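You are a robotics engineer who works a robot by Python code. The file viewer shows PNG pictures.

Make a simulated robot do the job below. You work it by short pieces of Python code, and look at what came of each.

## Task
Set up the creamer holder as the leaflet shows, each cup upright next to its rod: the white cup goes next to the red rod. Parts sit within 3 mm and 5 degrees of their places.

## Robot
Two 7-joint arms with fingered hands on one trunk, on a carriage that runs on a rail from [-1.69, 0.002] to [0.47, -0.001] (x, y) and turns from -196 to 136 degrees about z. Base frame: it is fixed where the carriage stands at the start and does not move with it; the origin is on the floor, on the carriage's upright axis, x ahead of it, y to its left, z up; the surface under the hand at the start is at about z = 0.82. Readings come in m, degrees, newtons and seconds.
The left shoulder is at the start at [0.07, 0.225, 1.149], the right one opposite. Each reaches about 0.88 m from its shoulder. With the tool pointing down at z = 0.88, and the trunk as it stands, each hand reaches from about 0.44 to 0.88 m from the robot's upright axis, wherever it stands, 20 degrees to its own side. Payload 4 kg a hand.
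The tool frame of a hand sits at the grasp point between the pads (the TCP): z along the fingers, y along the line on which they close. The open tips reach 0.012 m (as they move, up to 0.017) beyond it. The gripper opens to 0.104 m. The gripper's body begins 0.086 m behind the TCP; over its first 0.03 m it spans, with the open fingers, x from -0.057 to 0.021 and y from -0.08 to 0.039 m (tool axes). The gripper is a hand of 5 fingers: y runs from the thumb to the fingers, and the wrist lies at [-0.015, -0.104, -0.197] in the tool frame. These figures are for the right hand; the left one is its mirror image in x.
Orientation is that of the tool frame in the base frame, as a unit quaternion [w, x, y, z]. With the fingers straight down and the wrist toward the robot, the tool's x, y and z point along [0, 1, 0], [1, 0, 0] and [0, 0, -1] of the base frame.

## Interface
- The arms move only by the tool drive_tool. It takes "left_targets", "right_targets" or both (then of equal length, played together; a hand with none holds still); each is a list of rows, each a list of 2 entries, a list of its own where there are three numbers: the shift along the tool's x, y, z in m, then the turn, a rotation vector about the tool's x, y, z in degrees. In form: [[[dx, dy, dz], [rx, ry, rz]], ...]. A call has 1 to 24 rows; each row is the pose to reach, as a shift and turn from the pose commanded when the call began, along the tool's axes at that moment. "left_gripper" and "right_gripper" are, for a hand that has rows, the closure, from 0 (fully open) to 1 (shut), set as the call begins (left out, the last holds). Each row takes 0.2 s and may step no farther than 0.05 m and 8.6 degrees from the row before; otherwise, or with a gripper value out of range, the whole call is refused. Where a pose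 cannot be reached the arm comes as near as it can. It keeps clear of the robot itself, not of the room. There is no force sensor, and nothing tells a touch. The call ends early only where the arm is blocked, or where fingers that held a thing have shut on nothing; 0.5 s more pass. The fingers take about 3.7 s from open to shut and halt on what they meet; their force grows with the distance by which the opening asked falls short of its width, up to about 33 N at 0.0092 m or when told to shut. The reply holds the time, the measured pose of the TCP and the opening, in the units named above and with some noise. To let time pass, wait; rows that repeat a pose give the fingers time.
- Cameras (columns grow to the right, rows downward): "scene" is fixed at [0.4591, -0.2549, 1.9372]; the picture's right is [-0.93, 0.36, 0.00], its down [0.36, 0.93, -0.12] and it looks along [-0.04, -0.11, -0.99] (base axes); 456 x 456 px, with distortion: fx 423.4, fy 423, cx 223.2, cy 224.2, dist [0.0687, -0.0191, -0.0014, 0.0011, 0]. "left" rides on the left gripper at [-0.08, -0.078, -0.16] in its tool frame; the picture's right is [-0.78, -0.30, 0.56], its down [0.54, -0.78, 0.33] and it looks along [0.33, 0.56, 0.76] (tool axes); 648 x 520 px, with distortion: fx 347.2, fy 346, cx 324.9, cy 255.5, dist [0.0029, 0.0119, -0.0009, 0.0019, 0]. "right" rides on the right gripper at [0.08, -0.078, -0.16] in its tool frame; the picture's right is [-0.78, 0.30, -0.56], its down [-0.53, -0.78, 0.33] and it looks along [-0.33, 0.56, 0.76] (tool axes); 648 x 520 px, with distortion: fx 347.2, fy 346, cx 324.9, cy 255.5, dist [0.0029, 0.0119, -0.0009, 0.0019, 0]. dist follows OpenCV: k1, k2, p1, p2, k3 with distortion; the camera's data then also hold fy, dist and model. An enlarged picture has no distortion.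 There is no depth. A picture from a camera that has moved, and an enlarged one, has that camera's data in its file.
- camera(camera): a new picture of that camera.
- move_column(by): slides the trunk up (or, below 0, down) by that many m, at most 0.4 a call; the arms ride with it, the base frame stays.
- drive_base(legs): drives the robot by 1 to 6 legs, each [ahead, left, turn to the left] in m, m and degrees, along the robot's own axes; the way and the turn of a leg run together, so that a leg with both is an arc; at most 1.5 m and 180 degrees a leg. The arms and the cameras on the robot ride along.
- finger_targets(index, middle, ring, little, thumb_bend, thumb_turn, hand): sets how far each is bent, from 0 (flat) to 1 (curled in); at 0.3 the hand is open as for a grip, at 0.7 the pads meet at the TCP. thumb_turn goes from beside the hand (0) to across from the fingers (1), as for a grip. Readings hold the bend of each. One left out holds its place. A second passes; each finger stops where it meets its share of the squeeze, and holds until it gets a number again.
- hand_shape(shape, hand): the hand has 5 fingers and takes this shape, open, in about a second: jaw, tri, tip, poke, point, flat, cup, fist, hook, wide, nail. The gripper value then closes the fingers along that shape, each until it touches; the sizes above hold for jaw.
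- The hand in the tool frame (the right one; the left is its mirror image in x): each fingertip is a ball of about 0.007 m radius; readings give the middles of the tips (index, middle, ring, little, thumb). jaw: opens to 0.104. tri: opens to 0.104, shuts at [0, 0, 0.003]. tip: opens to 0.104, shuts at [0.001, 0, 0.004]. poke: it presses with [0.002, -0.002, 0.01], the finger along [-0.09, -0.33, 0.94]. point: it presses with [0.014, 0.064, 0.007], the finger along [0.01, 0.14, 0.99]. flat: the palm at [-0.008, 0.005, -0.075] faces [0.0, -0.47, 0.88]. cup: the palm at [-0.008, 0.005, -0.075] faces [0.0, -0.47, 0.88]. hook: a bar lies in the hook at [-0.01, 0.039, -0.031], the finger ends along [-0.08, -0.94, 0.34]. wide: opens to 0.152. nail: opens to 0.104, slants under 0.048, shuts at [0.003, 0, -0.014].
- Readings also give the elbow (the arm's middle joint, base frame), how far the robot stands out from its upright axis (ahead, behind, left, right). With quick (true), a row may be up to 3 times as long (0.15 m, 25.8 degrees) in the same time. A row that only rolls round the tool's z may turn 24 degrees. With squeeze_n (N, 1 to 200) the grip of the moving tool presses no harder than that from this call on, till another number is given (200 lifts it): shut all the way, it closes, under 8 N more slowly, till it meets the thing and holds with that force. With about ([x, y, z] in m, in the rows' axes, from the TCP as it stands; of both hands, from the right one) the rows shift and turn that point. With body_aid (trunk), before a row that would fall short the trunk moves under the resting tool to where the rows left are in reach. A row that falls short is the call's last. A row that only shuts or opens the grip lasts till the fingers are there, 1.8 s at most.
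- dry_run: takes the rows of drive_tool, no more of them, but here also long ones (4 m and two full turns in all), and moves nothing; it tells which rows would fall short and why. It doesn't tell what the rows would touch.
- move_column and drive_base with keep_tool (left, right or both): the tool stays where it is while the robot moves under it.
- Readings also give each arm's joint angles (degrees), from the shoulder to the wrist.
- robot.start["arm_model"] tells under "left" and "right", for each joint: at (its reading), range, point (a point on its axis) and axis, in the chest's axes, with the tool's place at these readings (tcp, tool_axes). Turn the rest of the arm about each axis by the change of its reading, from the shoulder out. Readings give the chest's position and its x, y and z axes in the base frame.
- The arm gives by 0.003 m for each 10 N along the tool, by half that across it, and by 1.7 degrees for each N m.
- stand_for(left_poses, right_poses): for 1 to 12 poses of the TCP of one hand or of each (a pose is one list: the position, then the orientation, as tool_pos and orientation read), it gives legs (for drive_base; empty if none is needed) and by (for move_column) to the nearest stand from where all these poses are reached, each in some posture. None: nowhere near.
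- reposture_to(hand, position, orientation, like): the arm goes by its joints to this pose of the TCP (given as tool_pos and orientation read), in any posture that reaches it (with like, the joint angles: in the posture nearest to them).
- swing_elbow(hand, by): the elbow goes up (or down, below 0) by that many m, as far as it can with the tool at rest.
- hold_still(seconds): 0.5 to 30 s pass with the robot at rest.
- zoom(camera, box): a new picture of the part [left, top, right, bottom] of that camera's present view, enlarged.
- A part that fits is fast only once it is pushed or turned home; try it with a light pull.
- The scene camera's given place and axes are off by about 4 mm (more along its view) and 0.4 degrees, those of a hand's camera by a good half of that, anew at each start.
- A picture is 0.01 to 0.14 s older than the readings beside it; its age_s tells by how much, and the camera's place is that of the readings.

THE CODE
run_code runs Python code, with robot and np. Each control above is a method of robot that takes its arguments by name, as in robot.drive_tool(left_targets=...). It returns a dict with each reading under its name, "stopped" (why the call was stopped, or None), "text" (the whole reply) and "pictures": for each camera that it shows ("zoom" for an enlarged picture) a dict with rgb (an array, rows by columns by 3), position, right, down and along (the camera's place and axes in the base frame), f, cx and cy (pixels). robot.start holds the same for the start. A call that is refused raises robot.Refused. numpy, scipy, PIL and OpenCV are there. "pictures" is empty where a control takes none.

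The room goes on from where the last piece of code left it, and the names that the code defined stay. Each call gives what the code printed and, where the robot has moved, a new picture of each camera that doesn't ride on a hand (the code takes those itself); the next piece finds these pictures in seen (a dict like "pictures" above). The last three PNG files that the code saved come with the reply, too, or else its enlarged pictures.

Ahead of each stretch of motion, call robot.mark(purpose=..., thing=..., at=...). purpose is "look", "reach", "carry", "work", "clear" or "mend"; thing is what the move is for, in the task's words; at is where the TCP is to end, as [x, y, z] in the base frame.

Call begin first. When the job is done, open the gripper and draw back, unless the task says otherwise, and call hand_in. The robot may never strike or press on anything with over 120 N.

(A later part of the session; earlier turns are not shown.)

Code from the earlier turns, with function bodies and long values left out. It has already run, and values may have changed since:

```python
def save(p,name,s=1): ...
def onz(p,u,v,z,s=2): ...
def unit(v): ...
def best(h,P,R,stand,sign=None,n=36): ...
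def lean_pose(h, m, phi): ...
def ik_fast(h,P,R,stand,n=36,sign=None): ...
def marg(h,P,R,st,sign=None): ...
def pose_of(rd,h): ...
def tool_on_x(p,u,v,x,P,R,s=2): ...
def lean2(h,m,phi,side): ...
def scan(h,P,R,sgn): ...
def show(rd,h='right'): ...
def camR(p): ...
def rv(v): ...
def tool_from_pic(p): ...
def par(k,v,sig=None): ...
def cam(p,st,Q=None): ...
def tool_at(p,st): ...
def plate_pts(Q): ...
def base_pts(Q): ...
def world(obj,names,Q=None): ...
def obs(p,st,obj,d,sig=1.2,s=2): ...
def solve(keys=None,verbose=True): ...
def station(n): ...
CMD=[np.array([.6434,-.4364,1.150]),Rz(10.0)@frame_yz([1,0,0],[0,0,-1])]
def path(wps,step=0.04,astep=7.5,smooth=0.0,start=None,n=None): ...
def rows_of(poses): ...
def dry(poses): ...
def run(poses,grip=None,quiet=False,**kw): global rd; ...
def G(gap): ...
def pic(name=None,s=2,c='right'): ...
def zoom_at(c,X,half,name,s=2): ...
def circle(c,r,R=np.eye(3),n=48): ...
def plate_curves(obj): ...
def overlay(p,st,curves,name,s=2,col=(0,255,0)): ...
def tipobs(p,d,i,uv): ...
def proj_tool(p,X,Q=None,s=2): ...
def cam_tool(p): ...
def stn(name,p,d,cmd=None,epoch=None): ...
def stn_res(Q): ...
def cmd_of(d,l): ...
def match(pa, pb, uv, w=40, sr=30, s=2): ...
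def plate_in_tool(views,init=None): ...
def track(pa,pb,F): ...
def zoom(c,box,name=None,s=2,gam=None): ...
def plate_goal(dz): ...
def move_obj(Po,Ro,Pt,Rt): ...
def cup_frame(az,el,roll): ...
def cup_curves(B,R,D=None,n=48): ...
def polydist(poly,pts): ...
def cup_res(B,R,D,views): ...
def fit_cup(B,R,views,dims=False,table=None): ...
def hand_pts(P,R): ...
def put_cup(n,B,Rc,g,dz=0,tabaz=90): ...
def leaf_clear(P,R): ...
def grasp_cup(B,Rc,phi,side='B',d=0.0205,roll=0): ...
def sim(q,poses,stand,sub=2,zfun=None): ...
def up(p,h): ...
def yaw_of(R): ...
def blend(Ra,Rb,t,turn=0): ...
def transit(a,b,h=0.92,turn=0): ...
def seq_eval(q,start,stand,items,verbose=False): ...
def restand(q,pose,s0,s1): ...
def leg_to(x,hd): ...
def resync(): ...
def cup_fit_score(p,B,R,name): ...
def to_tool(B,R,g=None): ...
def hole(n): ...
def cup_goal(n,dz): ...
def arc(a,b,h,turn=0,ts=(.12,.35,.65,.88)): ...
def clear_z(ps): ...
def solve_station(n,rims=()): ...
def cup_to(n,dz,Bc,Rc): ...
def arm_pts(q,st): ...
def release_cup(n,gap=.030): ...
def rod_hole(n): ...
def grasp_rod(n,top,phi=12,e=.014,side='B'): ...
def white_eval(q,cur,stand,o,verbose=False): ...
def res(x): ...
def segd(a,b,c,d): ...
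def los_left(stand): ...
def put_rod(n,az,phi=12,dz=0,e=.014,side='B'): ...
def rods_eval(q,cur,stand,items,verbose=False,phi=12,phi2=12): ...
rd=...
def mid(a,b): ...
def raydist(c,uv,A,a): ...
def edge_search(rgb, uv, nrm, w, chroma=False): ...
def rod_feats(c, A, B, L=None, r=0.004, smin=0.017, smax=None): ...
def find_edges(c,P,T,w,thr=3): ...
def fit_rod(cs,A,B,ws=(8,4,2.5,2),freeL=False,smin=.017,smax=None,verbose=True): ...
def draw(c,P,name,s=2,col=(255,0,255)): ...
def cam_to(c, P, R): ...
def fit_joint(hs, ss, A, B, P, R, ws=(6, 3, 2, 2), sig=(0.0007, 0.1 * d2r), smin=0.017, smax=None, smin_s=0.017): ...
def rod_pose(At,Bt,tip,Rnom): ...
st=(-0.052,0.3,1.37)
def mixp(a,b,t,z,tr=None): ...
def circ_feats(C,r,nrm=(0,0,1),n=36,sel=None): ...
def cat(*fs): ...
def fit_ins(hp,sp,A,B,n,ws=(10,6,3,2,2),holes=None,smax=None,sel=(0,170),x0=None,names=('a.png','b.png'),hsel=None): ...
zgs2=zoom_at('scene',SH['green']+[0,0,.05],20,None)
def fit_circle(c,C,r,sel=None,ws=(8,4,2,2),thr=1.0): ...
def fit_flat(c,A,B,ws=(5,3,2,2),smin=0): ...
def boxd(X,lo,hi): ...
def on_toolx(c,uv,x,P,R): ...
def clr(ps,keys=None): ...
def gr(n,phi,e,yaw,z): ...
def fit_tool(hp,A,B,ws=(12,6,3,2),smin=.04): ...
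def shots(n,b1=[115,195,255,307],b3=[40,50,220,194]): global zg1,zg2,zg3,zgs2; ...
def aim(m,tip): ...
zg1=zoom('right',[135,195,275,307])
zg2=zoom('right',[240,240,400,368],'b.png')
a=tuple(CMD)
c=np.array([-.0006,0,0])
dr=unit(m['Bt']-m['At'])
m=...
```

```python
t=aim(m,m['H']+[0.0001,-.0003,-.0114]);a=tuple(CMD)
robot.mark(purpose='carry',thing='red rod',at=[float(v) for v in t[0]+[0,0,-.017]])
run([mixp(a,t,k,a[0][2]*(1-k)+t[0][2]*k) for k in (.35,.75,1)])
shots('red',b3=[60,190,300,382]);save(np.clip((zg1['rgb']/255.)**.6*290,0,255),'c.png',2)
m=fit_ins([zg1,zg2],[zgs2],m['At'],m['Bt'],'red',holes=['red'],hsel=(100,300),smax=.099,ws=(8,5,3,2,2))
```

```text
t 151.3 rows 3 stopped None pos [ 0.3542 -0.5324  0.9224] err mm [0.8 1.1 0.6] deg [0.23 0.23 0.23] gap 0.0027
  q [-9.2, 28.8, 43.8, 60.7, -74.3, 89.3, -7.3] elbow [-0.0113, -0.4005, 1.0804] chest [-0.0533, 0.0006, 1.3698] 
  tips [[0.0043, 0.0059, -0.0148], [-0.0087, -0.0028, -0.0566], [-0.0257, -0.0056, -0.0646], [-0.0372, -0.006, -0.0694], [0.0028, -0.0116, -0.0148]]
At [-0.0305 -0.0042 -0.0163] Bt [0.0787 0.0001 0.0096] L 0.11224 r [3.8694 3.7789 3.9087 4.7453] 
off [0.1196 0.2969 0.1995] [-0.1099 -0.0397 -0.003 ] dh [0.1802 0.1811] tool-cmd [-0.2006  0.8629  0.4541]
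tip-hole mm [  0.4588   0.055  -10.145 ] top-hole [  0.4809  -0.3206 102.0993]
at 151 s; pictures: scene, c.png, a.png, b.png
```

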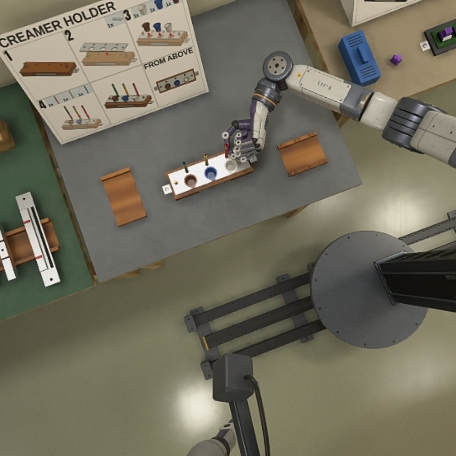

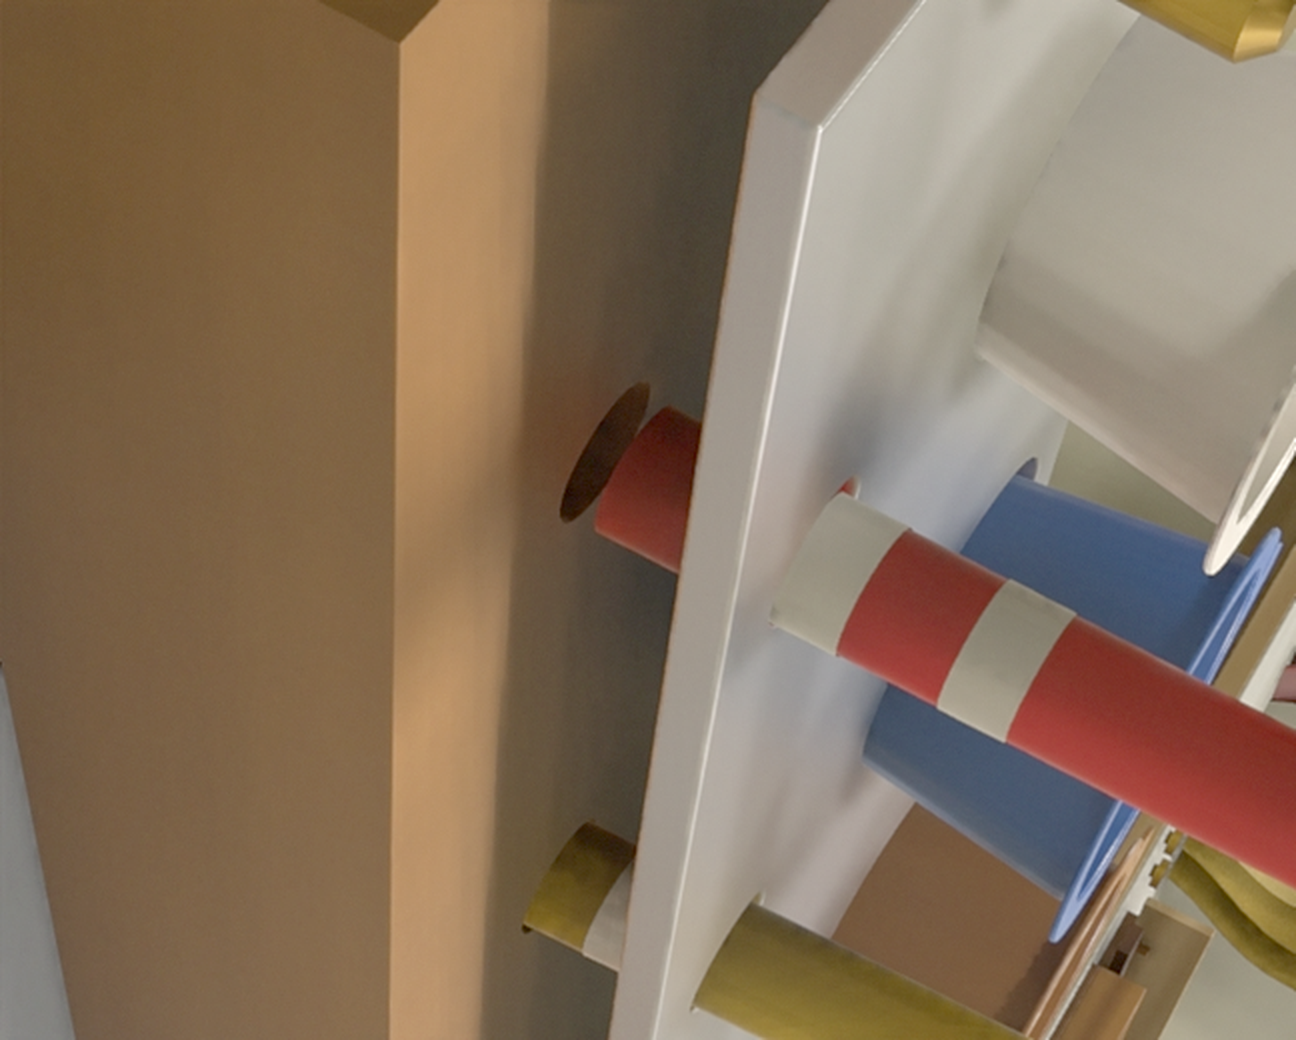

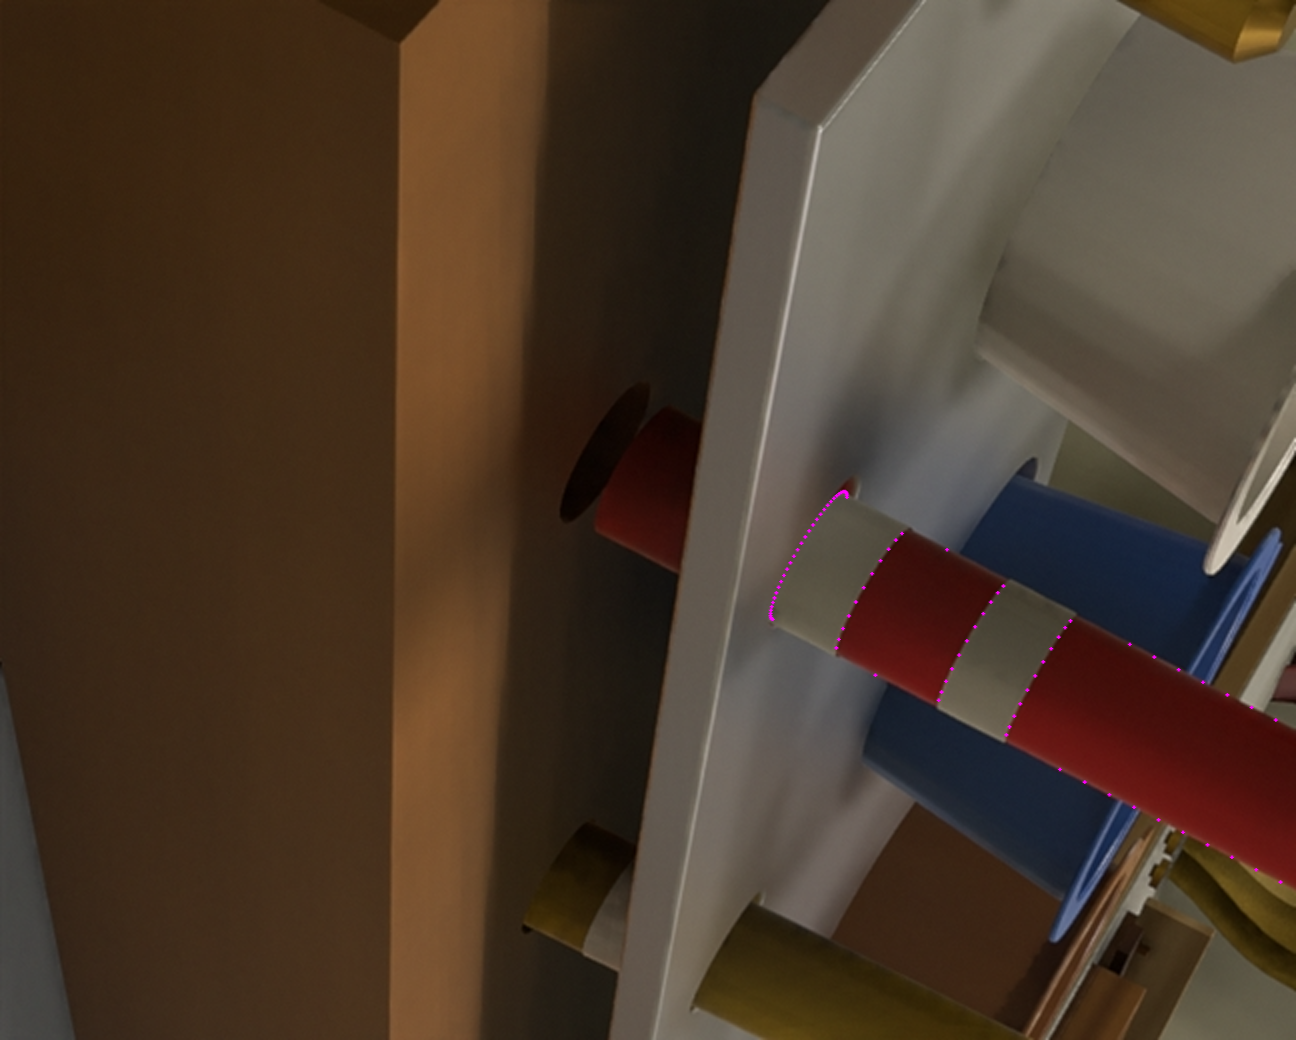

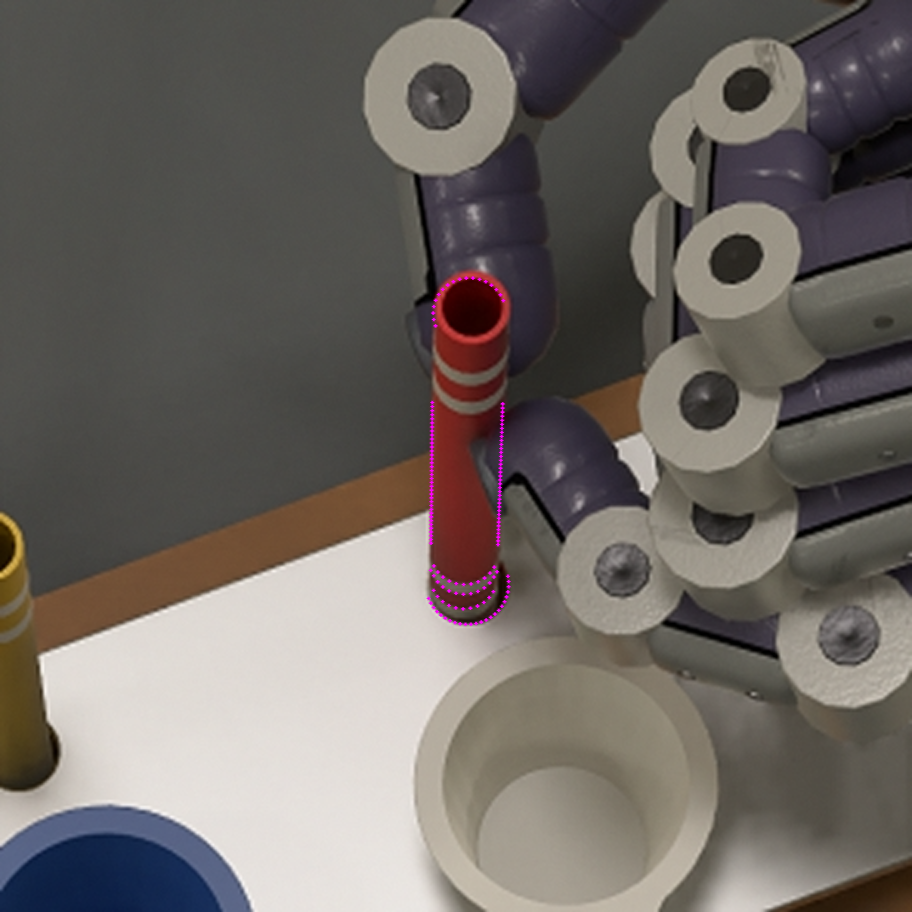

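```python
a=tuple(CMD);c=np.array([-.0003,0,0])
run([(a[0]+c+[0,0,-d],a[1]) for d in (.001,.002,.003,.0045)])
shots('red',b3=[60,190,300,382]);save(np.clip((zg1['rgb']/255.)**.6*290,0,255),'c.png',2)
m=fit_ins([zg1,zg2],[zgs2],m['At'],m['Bt'],'red',holes=['red'],hsel=(100,300),smax=.094,ws=(8,5,3,2,2))
```

```text
t 152.5 rows 4 stopped None pos [ 0.3545 -0.5334  0.9176] err mm [1.4 0.1 0.3] deg [0.23 0.14 0.23] gap 0.0027
  q [-8.8, 28.9, 43.5, 59.3, -74.3, 89.4, -8.3] elbow [-0.0088, -0.3979, 1.0796] chest [-0.0533, 0.0006, 1.3698] 
  tips [[0.0043, 0.0059, -0.0148], [-0.0087, -0.0028, -0.0566], [-0.0257, -0.0056, -0.0646], [-0.0372, -0.006, -0.0694], [0.0028, -0.0116, -0.0148]]
At [-0.0304 -0.0043 -0.0163] Bt [0.0787 0.     0.0095] L 0.11222 r [3.8736 3.7627 4.5219 4.6267] 
off [ 0.1744  0.3611 -0.3814] [-0.0652 -0.1039 -0.0018] dh [0.1219 0.4337] tool-cmd [ 0.0295  0.7739 -0.705 ]
tip-hole mm [  0.3464  -0.3254 -15.8099] top-hole [ 0.4363 -0.7494 96.4118]
at 152 s; pictures: scene, c.png, a.png, b.png
```

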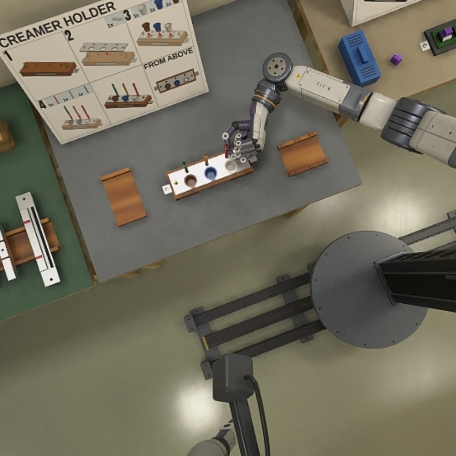

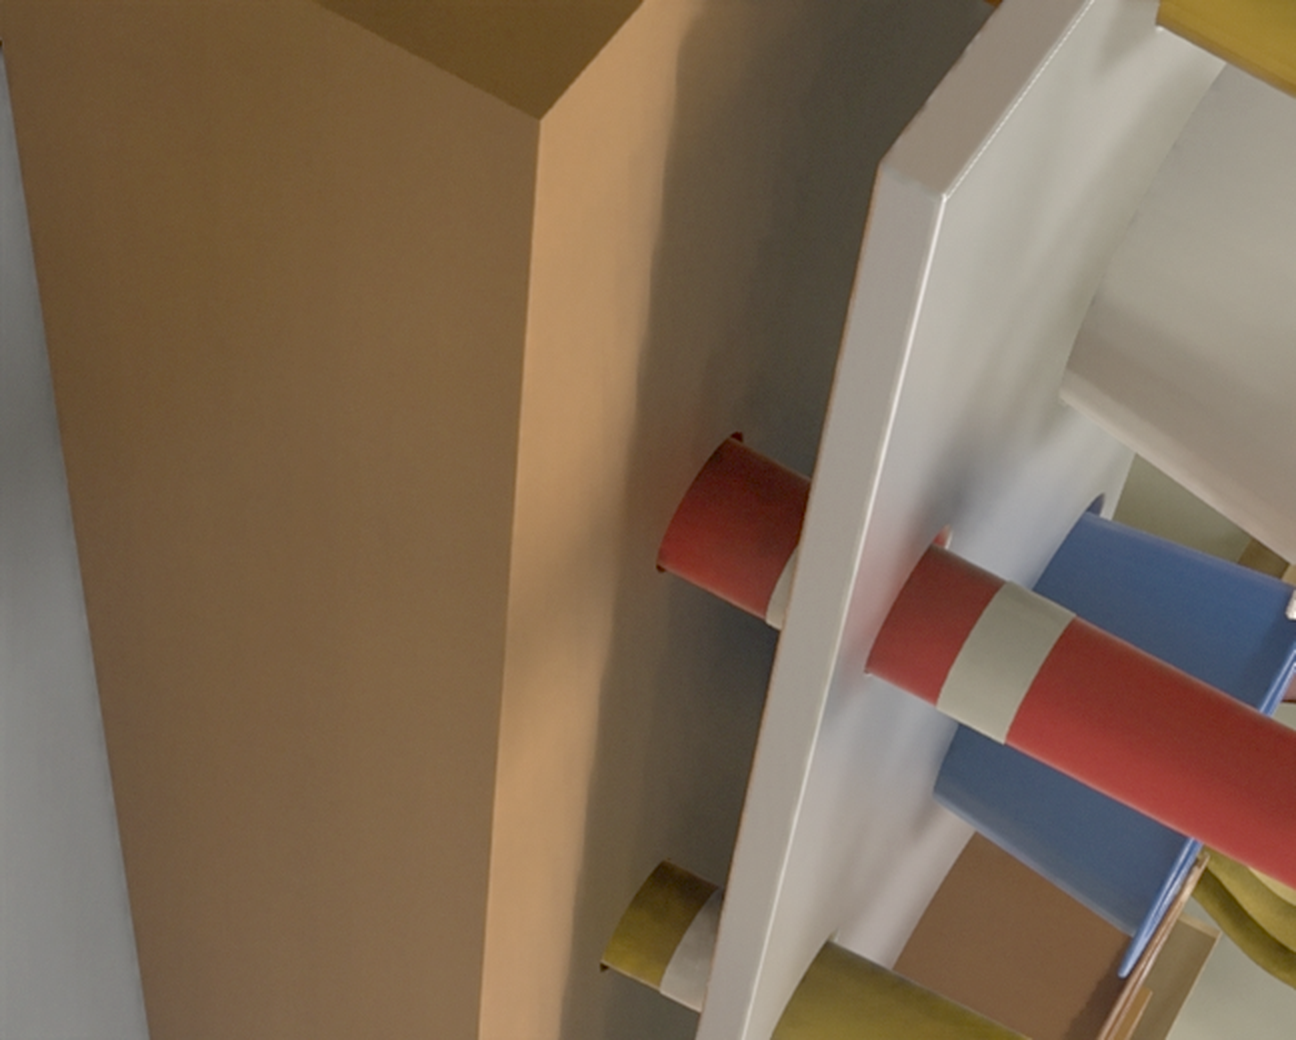

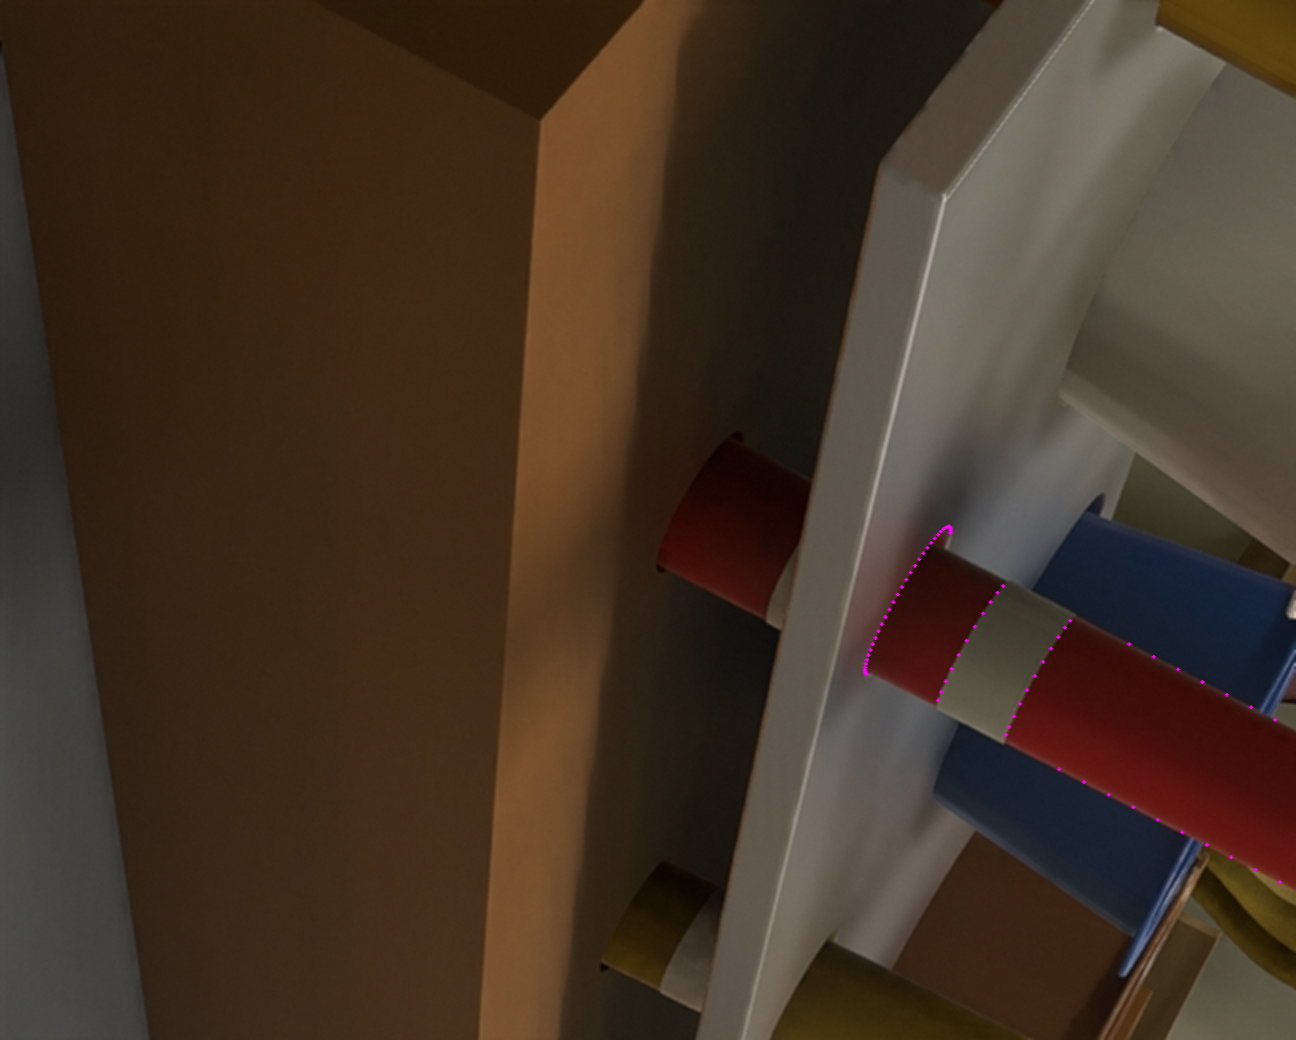

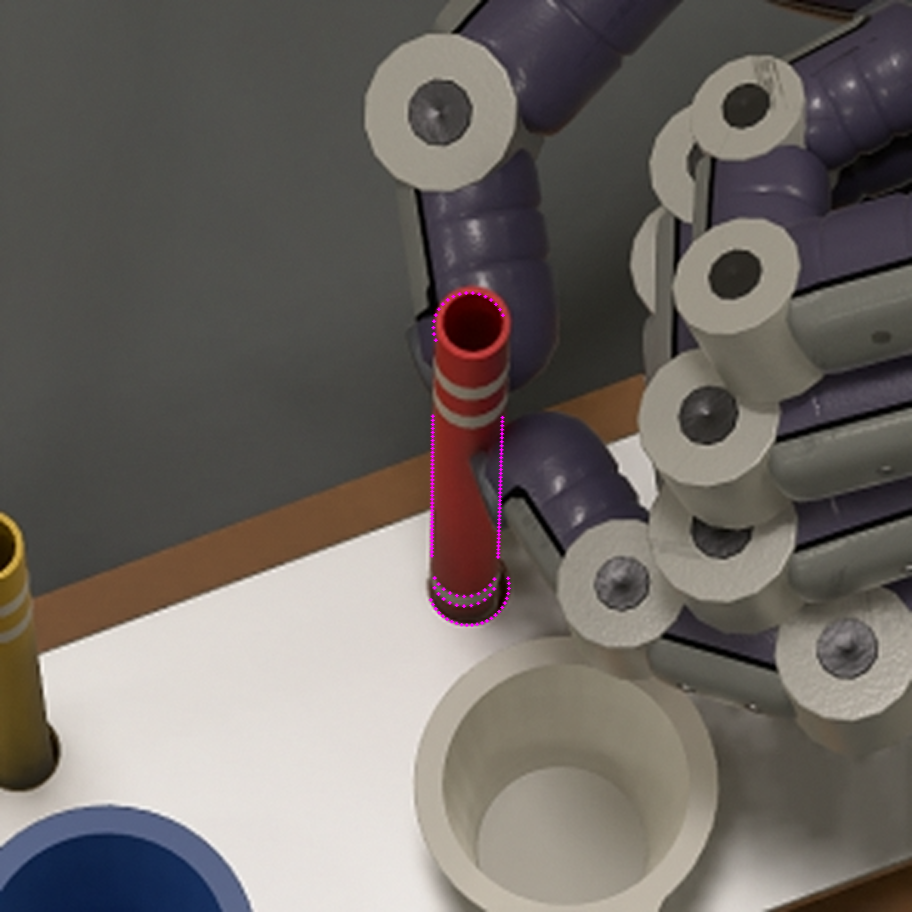

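```python
a=tuple(CMD);c=np.array([-.0001,.0001,0])
ps=[(a[0]+c+[0,0,-d],a[1]) for d in (.003,.007,.011,.0138)];cl=clr(ps);print(cl)
robot.mark(purpose='work',thing='red rod',at=[float(v) for v in ps[-1][0]])
if cl['table'][0]>8: run(ps)
shots('red',b1=[135,205,275,317],b3=[60,190,300,382]);save(np.clip((zg1['rgb']/255.)**.6*290,0,255),'c.png',2)
m=fit_ins([zg1,zg2],[zgs2],m['At'],m['Bt'],'red',holes=['red'],hsel=(100,300),smax=.081,ws=(8,5,3,2,2))
```

```text
{'cups': (19.1, 3, 'iDIP'), 'table': (17.9, 3, 'cam')}
t 153.7 rows 4 stopped None pos [ 0.3531 -0.5328  0.9033] err mm [ 0.1  0.6 -0.2] deg [0.14 0.14 0.16] gap 0.0027
  q [-7.7, 29.2, 42.6, 55.8, -74.5, 89.6, -11.0] elbow [-0.002, -0.4012, 1.0796] chest [-0.0536, 0.001, 1.3699] 
  tips [[0.0043, 0.0059, -0.0148], [-0.0087, -0.0028, -0.0566], [-0.0257, -0.0056, -0.0646], [-0.0372, -0.006, -0.0694], [0.0028, -0.0116, -0.0148]]
At [-0.0308 -0.0044 -0.0165] Bt [ 0.0784 -0.      0.009 ] L 0.1123 r [3.8436 4.0364 3.9217 4.6763] 
off [0.0899 0.353  0.4754] [-0.0522 -0.0079 -0.0023] dh [0.0823 0.3864] tool-cmd [-0.3598  0.8532  0.325 ]
tip-hole mm [ -0.5928  -0.2912 -28.1999] top-hole [-0.0866 -0.6101 84.1022]
at 154 s; pictures: scene, c.png, a.png, b.png
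```

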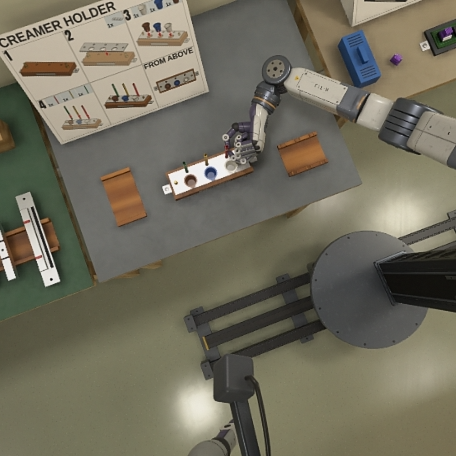

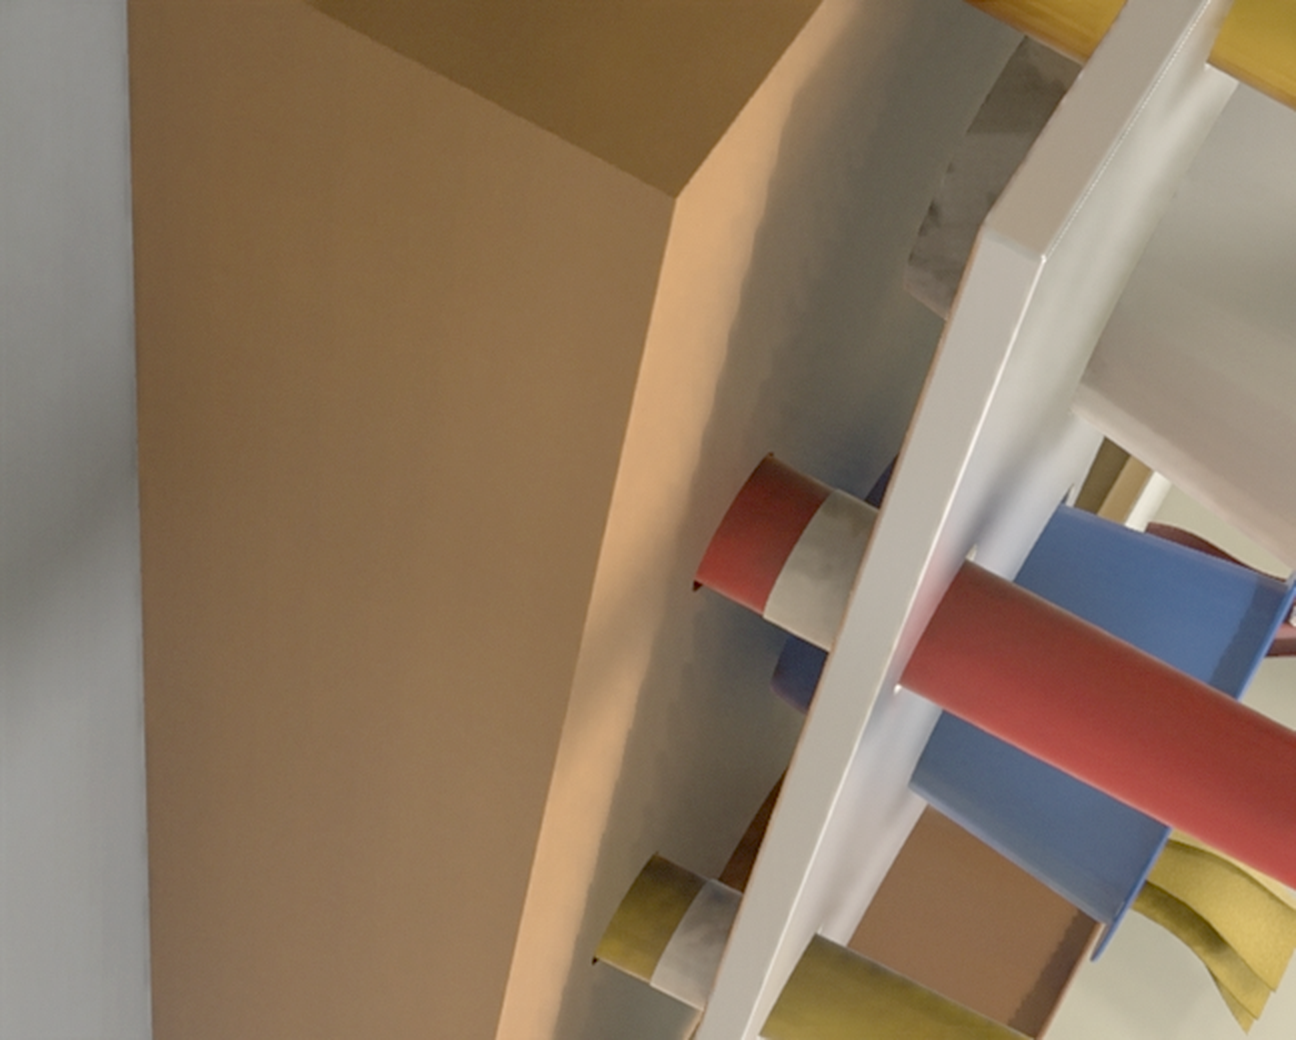

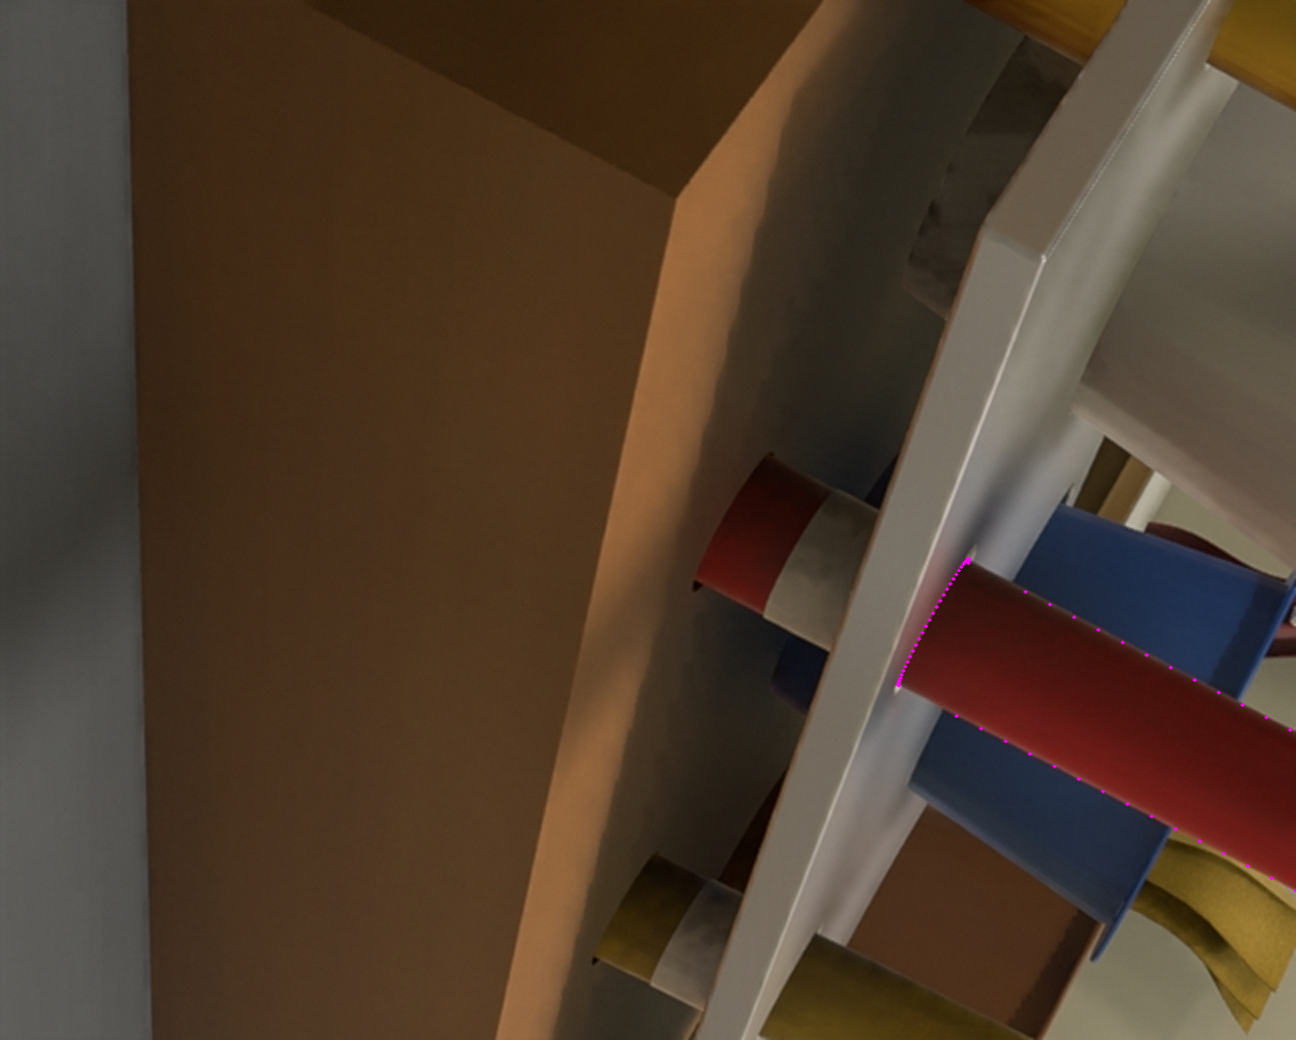

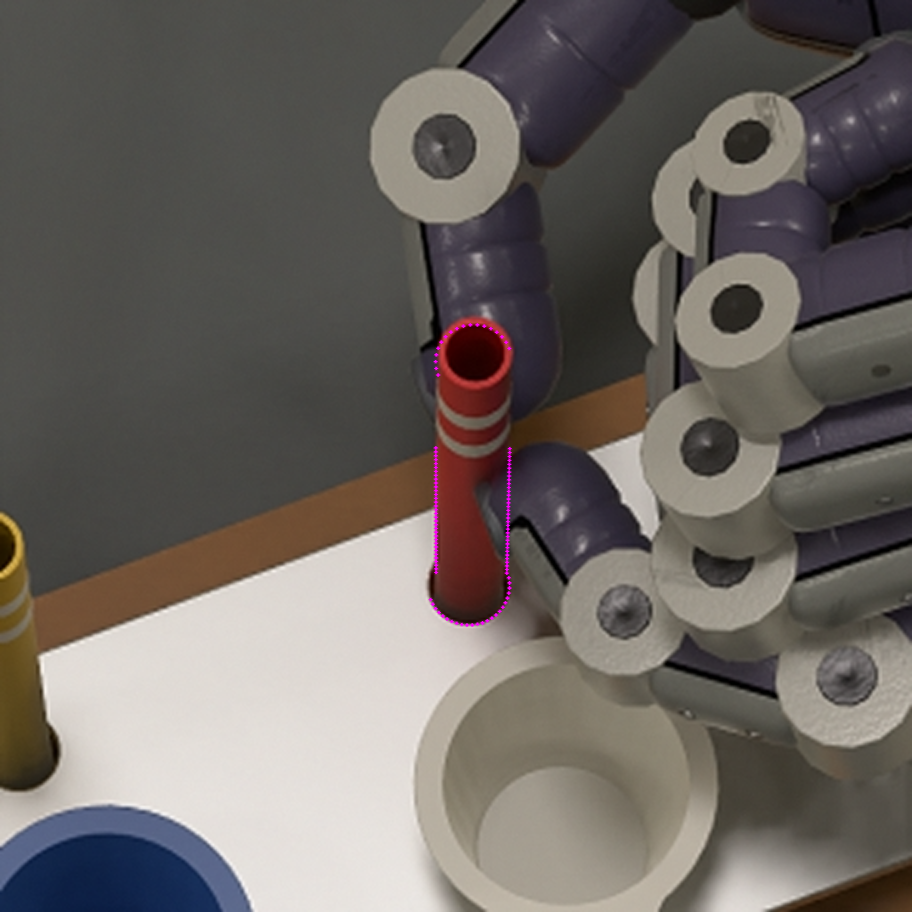

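```python
a=tuple(CMD);end=(a[0]+[-.10,0,.11],a[1])
robot.mark(purpose='clear',thing='red rod',at=[float(v) for v in end[0]])
ok=run([a],grip=G(.018))
zside=zoom('right',[190,160,390,320],'c.png',gam=.7)
ps=[(a[0]+[-.010,-.001,.006],a[1]),(a[0]+[-.028,-.002,.024],a[1]),(a[0]+[-.05,-.001,.05],a[1]),(a[0]+[-.072,0,.076],a[1]),(a[0]+[-.09,0,.098],a[1]),end]
print(clr(ps));w,q,Qs=sim(rd['right_joint angles'],ps,st);print(w,q)
if ok and w>5 and rd['right_finger_gap']>.014: run(ps,grip=0.0)
pf=pic('a.png');zs=zoom('scene',[160,122,260,222],'b.png')
```

```text
t 155.1 rows 1 stopped None pos [ 0.3536 -0.5335  0.9041] err mm [ 0.6 -0.1  0.6] deg [0.3  0.14 0.14] gap 0.0192
  q [-7.7, 29.2, 42.6, 55.8, -74.5, 89.6, -11.0] elbow [-0.002, -0.4012, 1.0796] chest [-0.0533, 0.0005, 1.3698] 
  tips [[0.0024, 0.0162, -0.014], [-0.0096, -0.0039, -0.0479], [-0.0246, -0.0068, -0.0568], [-0.0367, -0.0072, -0.0632], [0.0036, -0.0173, -0.0148]]
{'cups': (25.3, 0, 'iDIP'), 'table': (23.9, 0, 'cam')}
21.660076077088235 [-27.9212  24.6135  57.6909  84.773  -65.7653  93.3399   4.9102]
t 156.8 rows 6 stopped None pos [ 0.2531 -0.5327  1.014 ] err mm [0.1 0.7 0.5] deg [-0.12 -0.19 -0.05] gap 0.1018
  q [-27.0, 24.2, 58.5, 84.7, -66.7, 94.2, 5.3] elbow [-0.1077, -0.379, 1.0944] chest [-0.0535, 0.0006, 1.3699] 
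  tips [[0.0, 0.0582, 0.0019], [-0.0091, -0.0046, -0.047], [-0.0248, -0.0068, -0.0549], [-0.0369, -0.0075, -0.062], [0.0002, -0.06, 0.0019]]
at 157 s; pictures: scene, c.png, a.png, b.png
```

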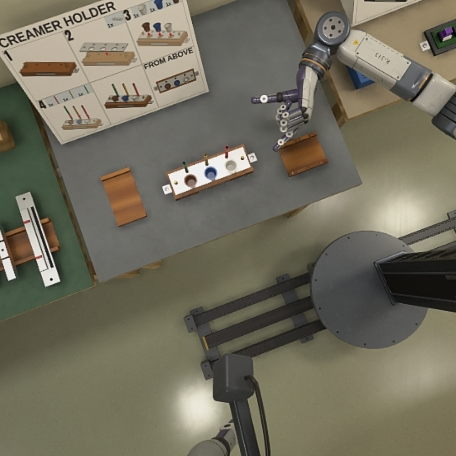

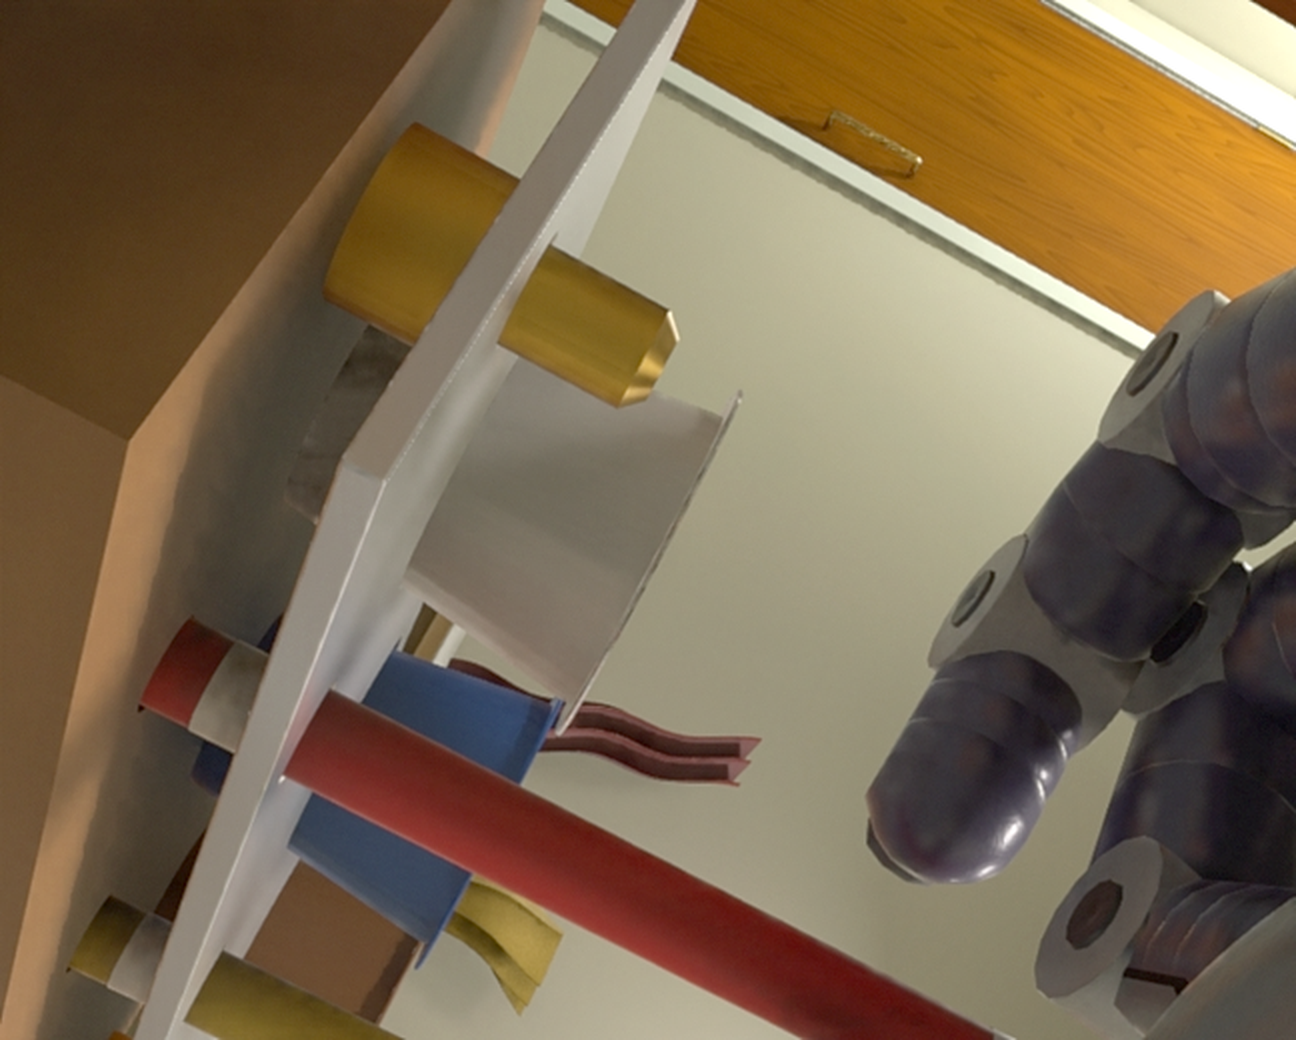

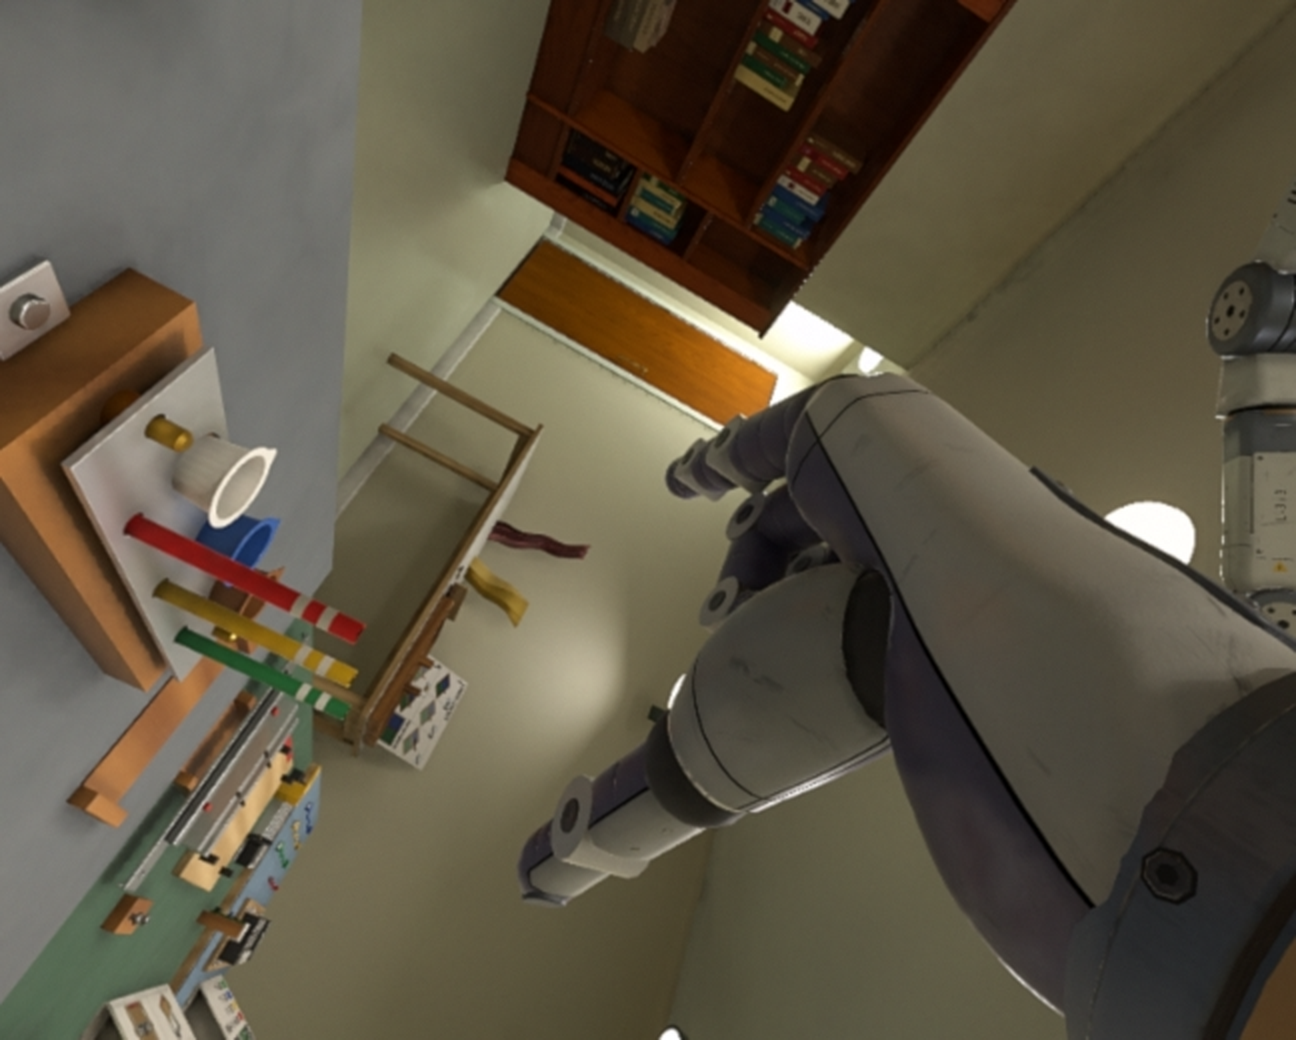

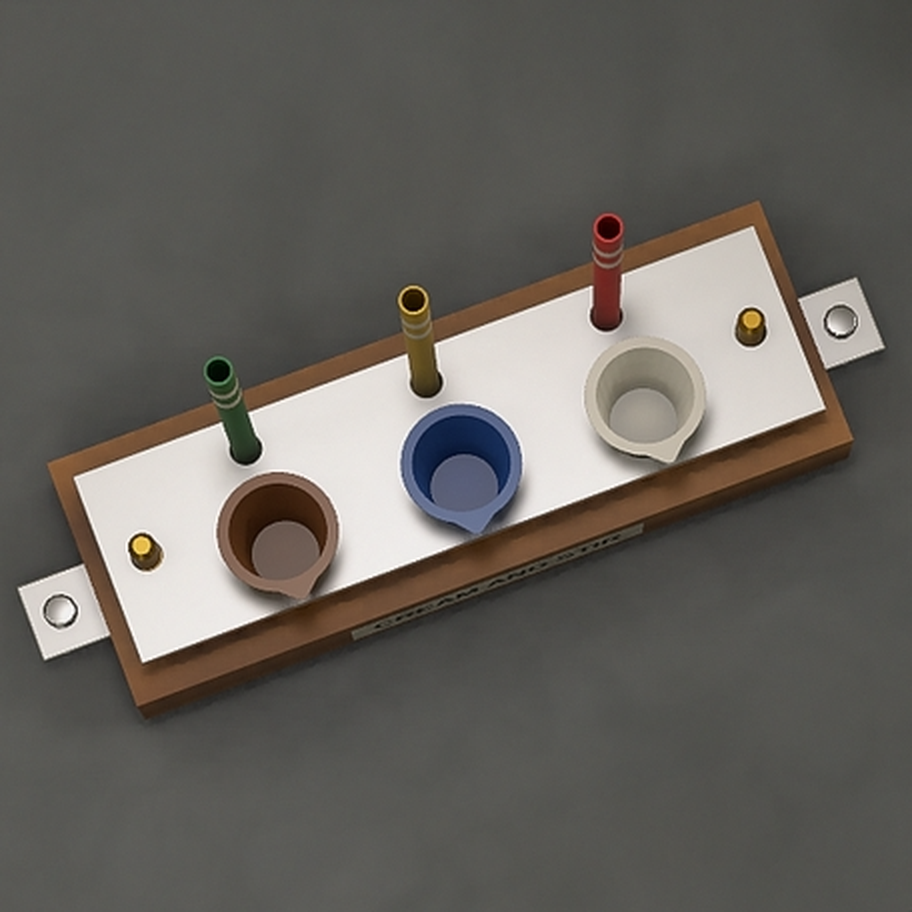

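```python
zf=zoom('scene',[176,138,244,206],'a.png');cF=cam(zf,'scene');cZ=cam(zs,'scene')
for n,tab in (('brown',(303,599)),('blue',(477,534)),('white',(672,462))):
    H=hole(n);x=fit_circle(cF,np.r_[H[:2],.8716],.0166,sel=(120,420),ws=(6,3,2));T=onz(cZ,*tab,.8716)
    print(n,'rim-hole mm',((x[:2]-H[:2])*1000).round(1),'r',(x[2]*1000).round(1),'tab deg',np.degrees(np.arctan2(T[0]-x[0],T[1]-x[1])).round(1))
for n,uv in (('green',(218,371)),('yellow',(413,300)),('red',(608,228))):
    T=onz(cZ,*uv,.8537+.084);d=T[:2]-rod_hole(n)[:2];print(n,'top offset mm',(d*1000).round(1),'tilt',np.degrees(np.linalg.norm(d)/.096).round(1))
for k,uv in (('c1',(753,226)),('c2',(825,409)),('c3',(143,661)),('c4',(74,477))): print(k,((onz(cZ,*uv,.8537)-world('plate5',[k])[0])*1000).round(1))
zl=zoom('scene',[148,54,204,110],'b.png')
s1=pic(c='scene');s0=robot.start['pictures']['scene']
save(np.hstack([s0['rgb'],s1['rgb']]),'c.png',2)
```

```text
brown rim-hole mm [ 0.  -1.1] r 17.1 tab deg 0.2
blue rim-hole mm [ 0.2 -1.1] r 17.1 tab deg 8.4
white rim-hole mm [ 0. -1.] r 17.1 tab deg -0.5
green top offset mm [0.1 0.2] tilt 0.1
yellow top offset mm [0.3 0.4] tilt 0.3
red top offset mm [0.1 0.3] tilt 0.2
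c1 [ 0.   0.3 -0. ]
c2 [ 0.2  0.2 -0.1]
c3 [-0.2 -0.5  0.1]
c4 [-0.1  0.   0.2]
at 157 s; pictures: a.png, b.png, c.png
```

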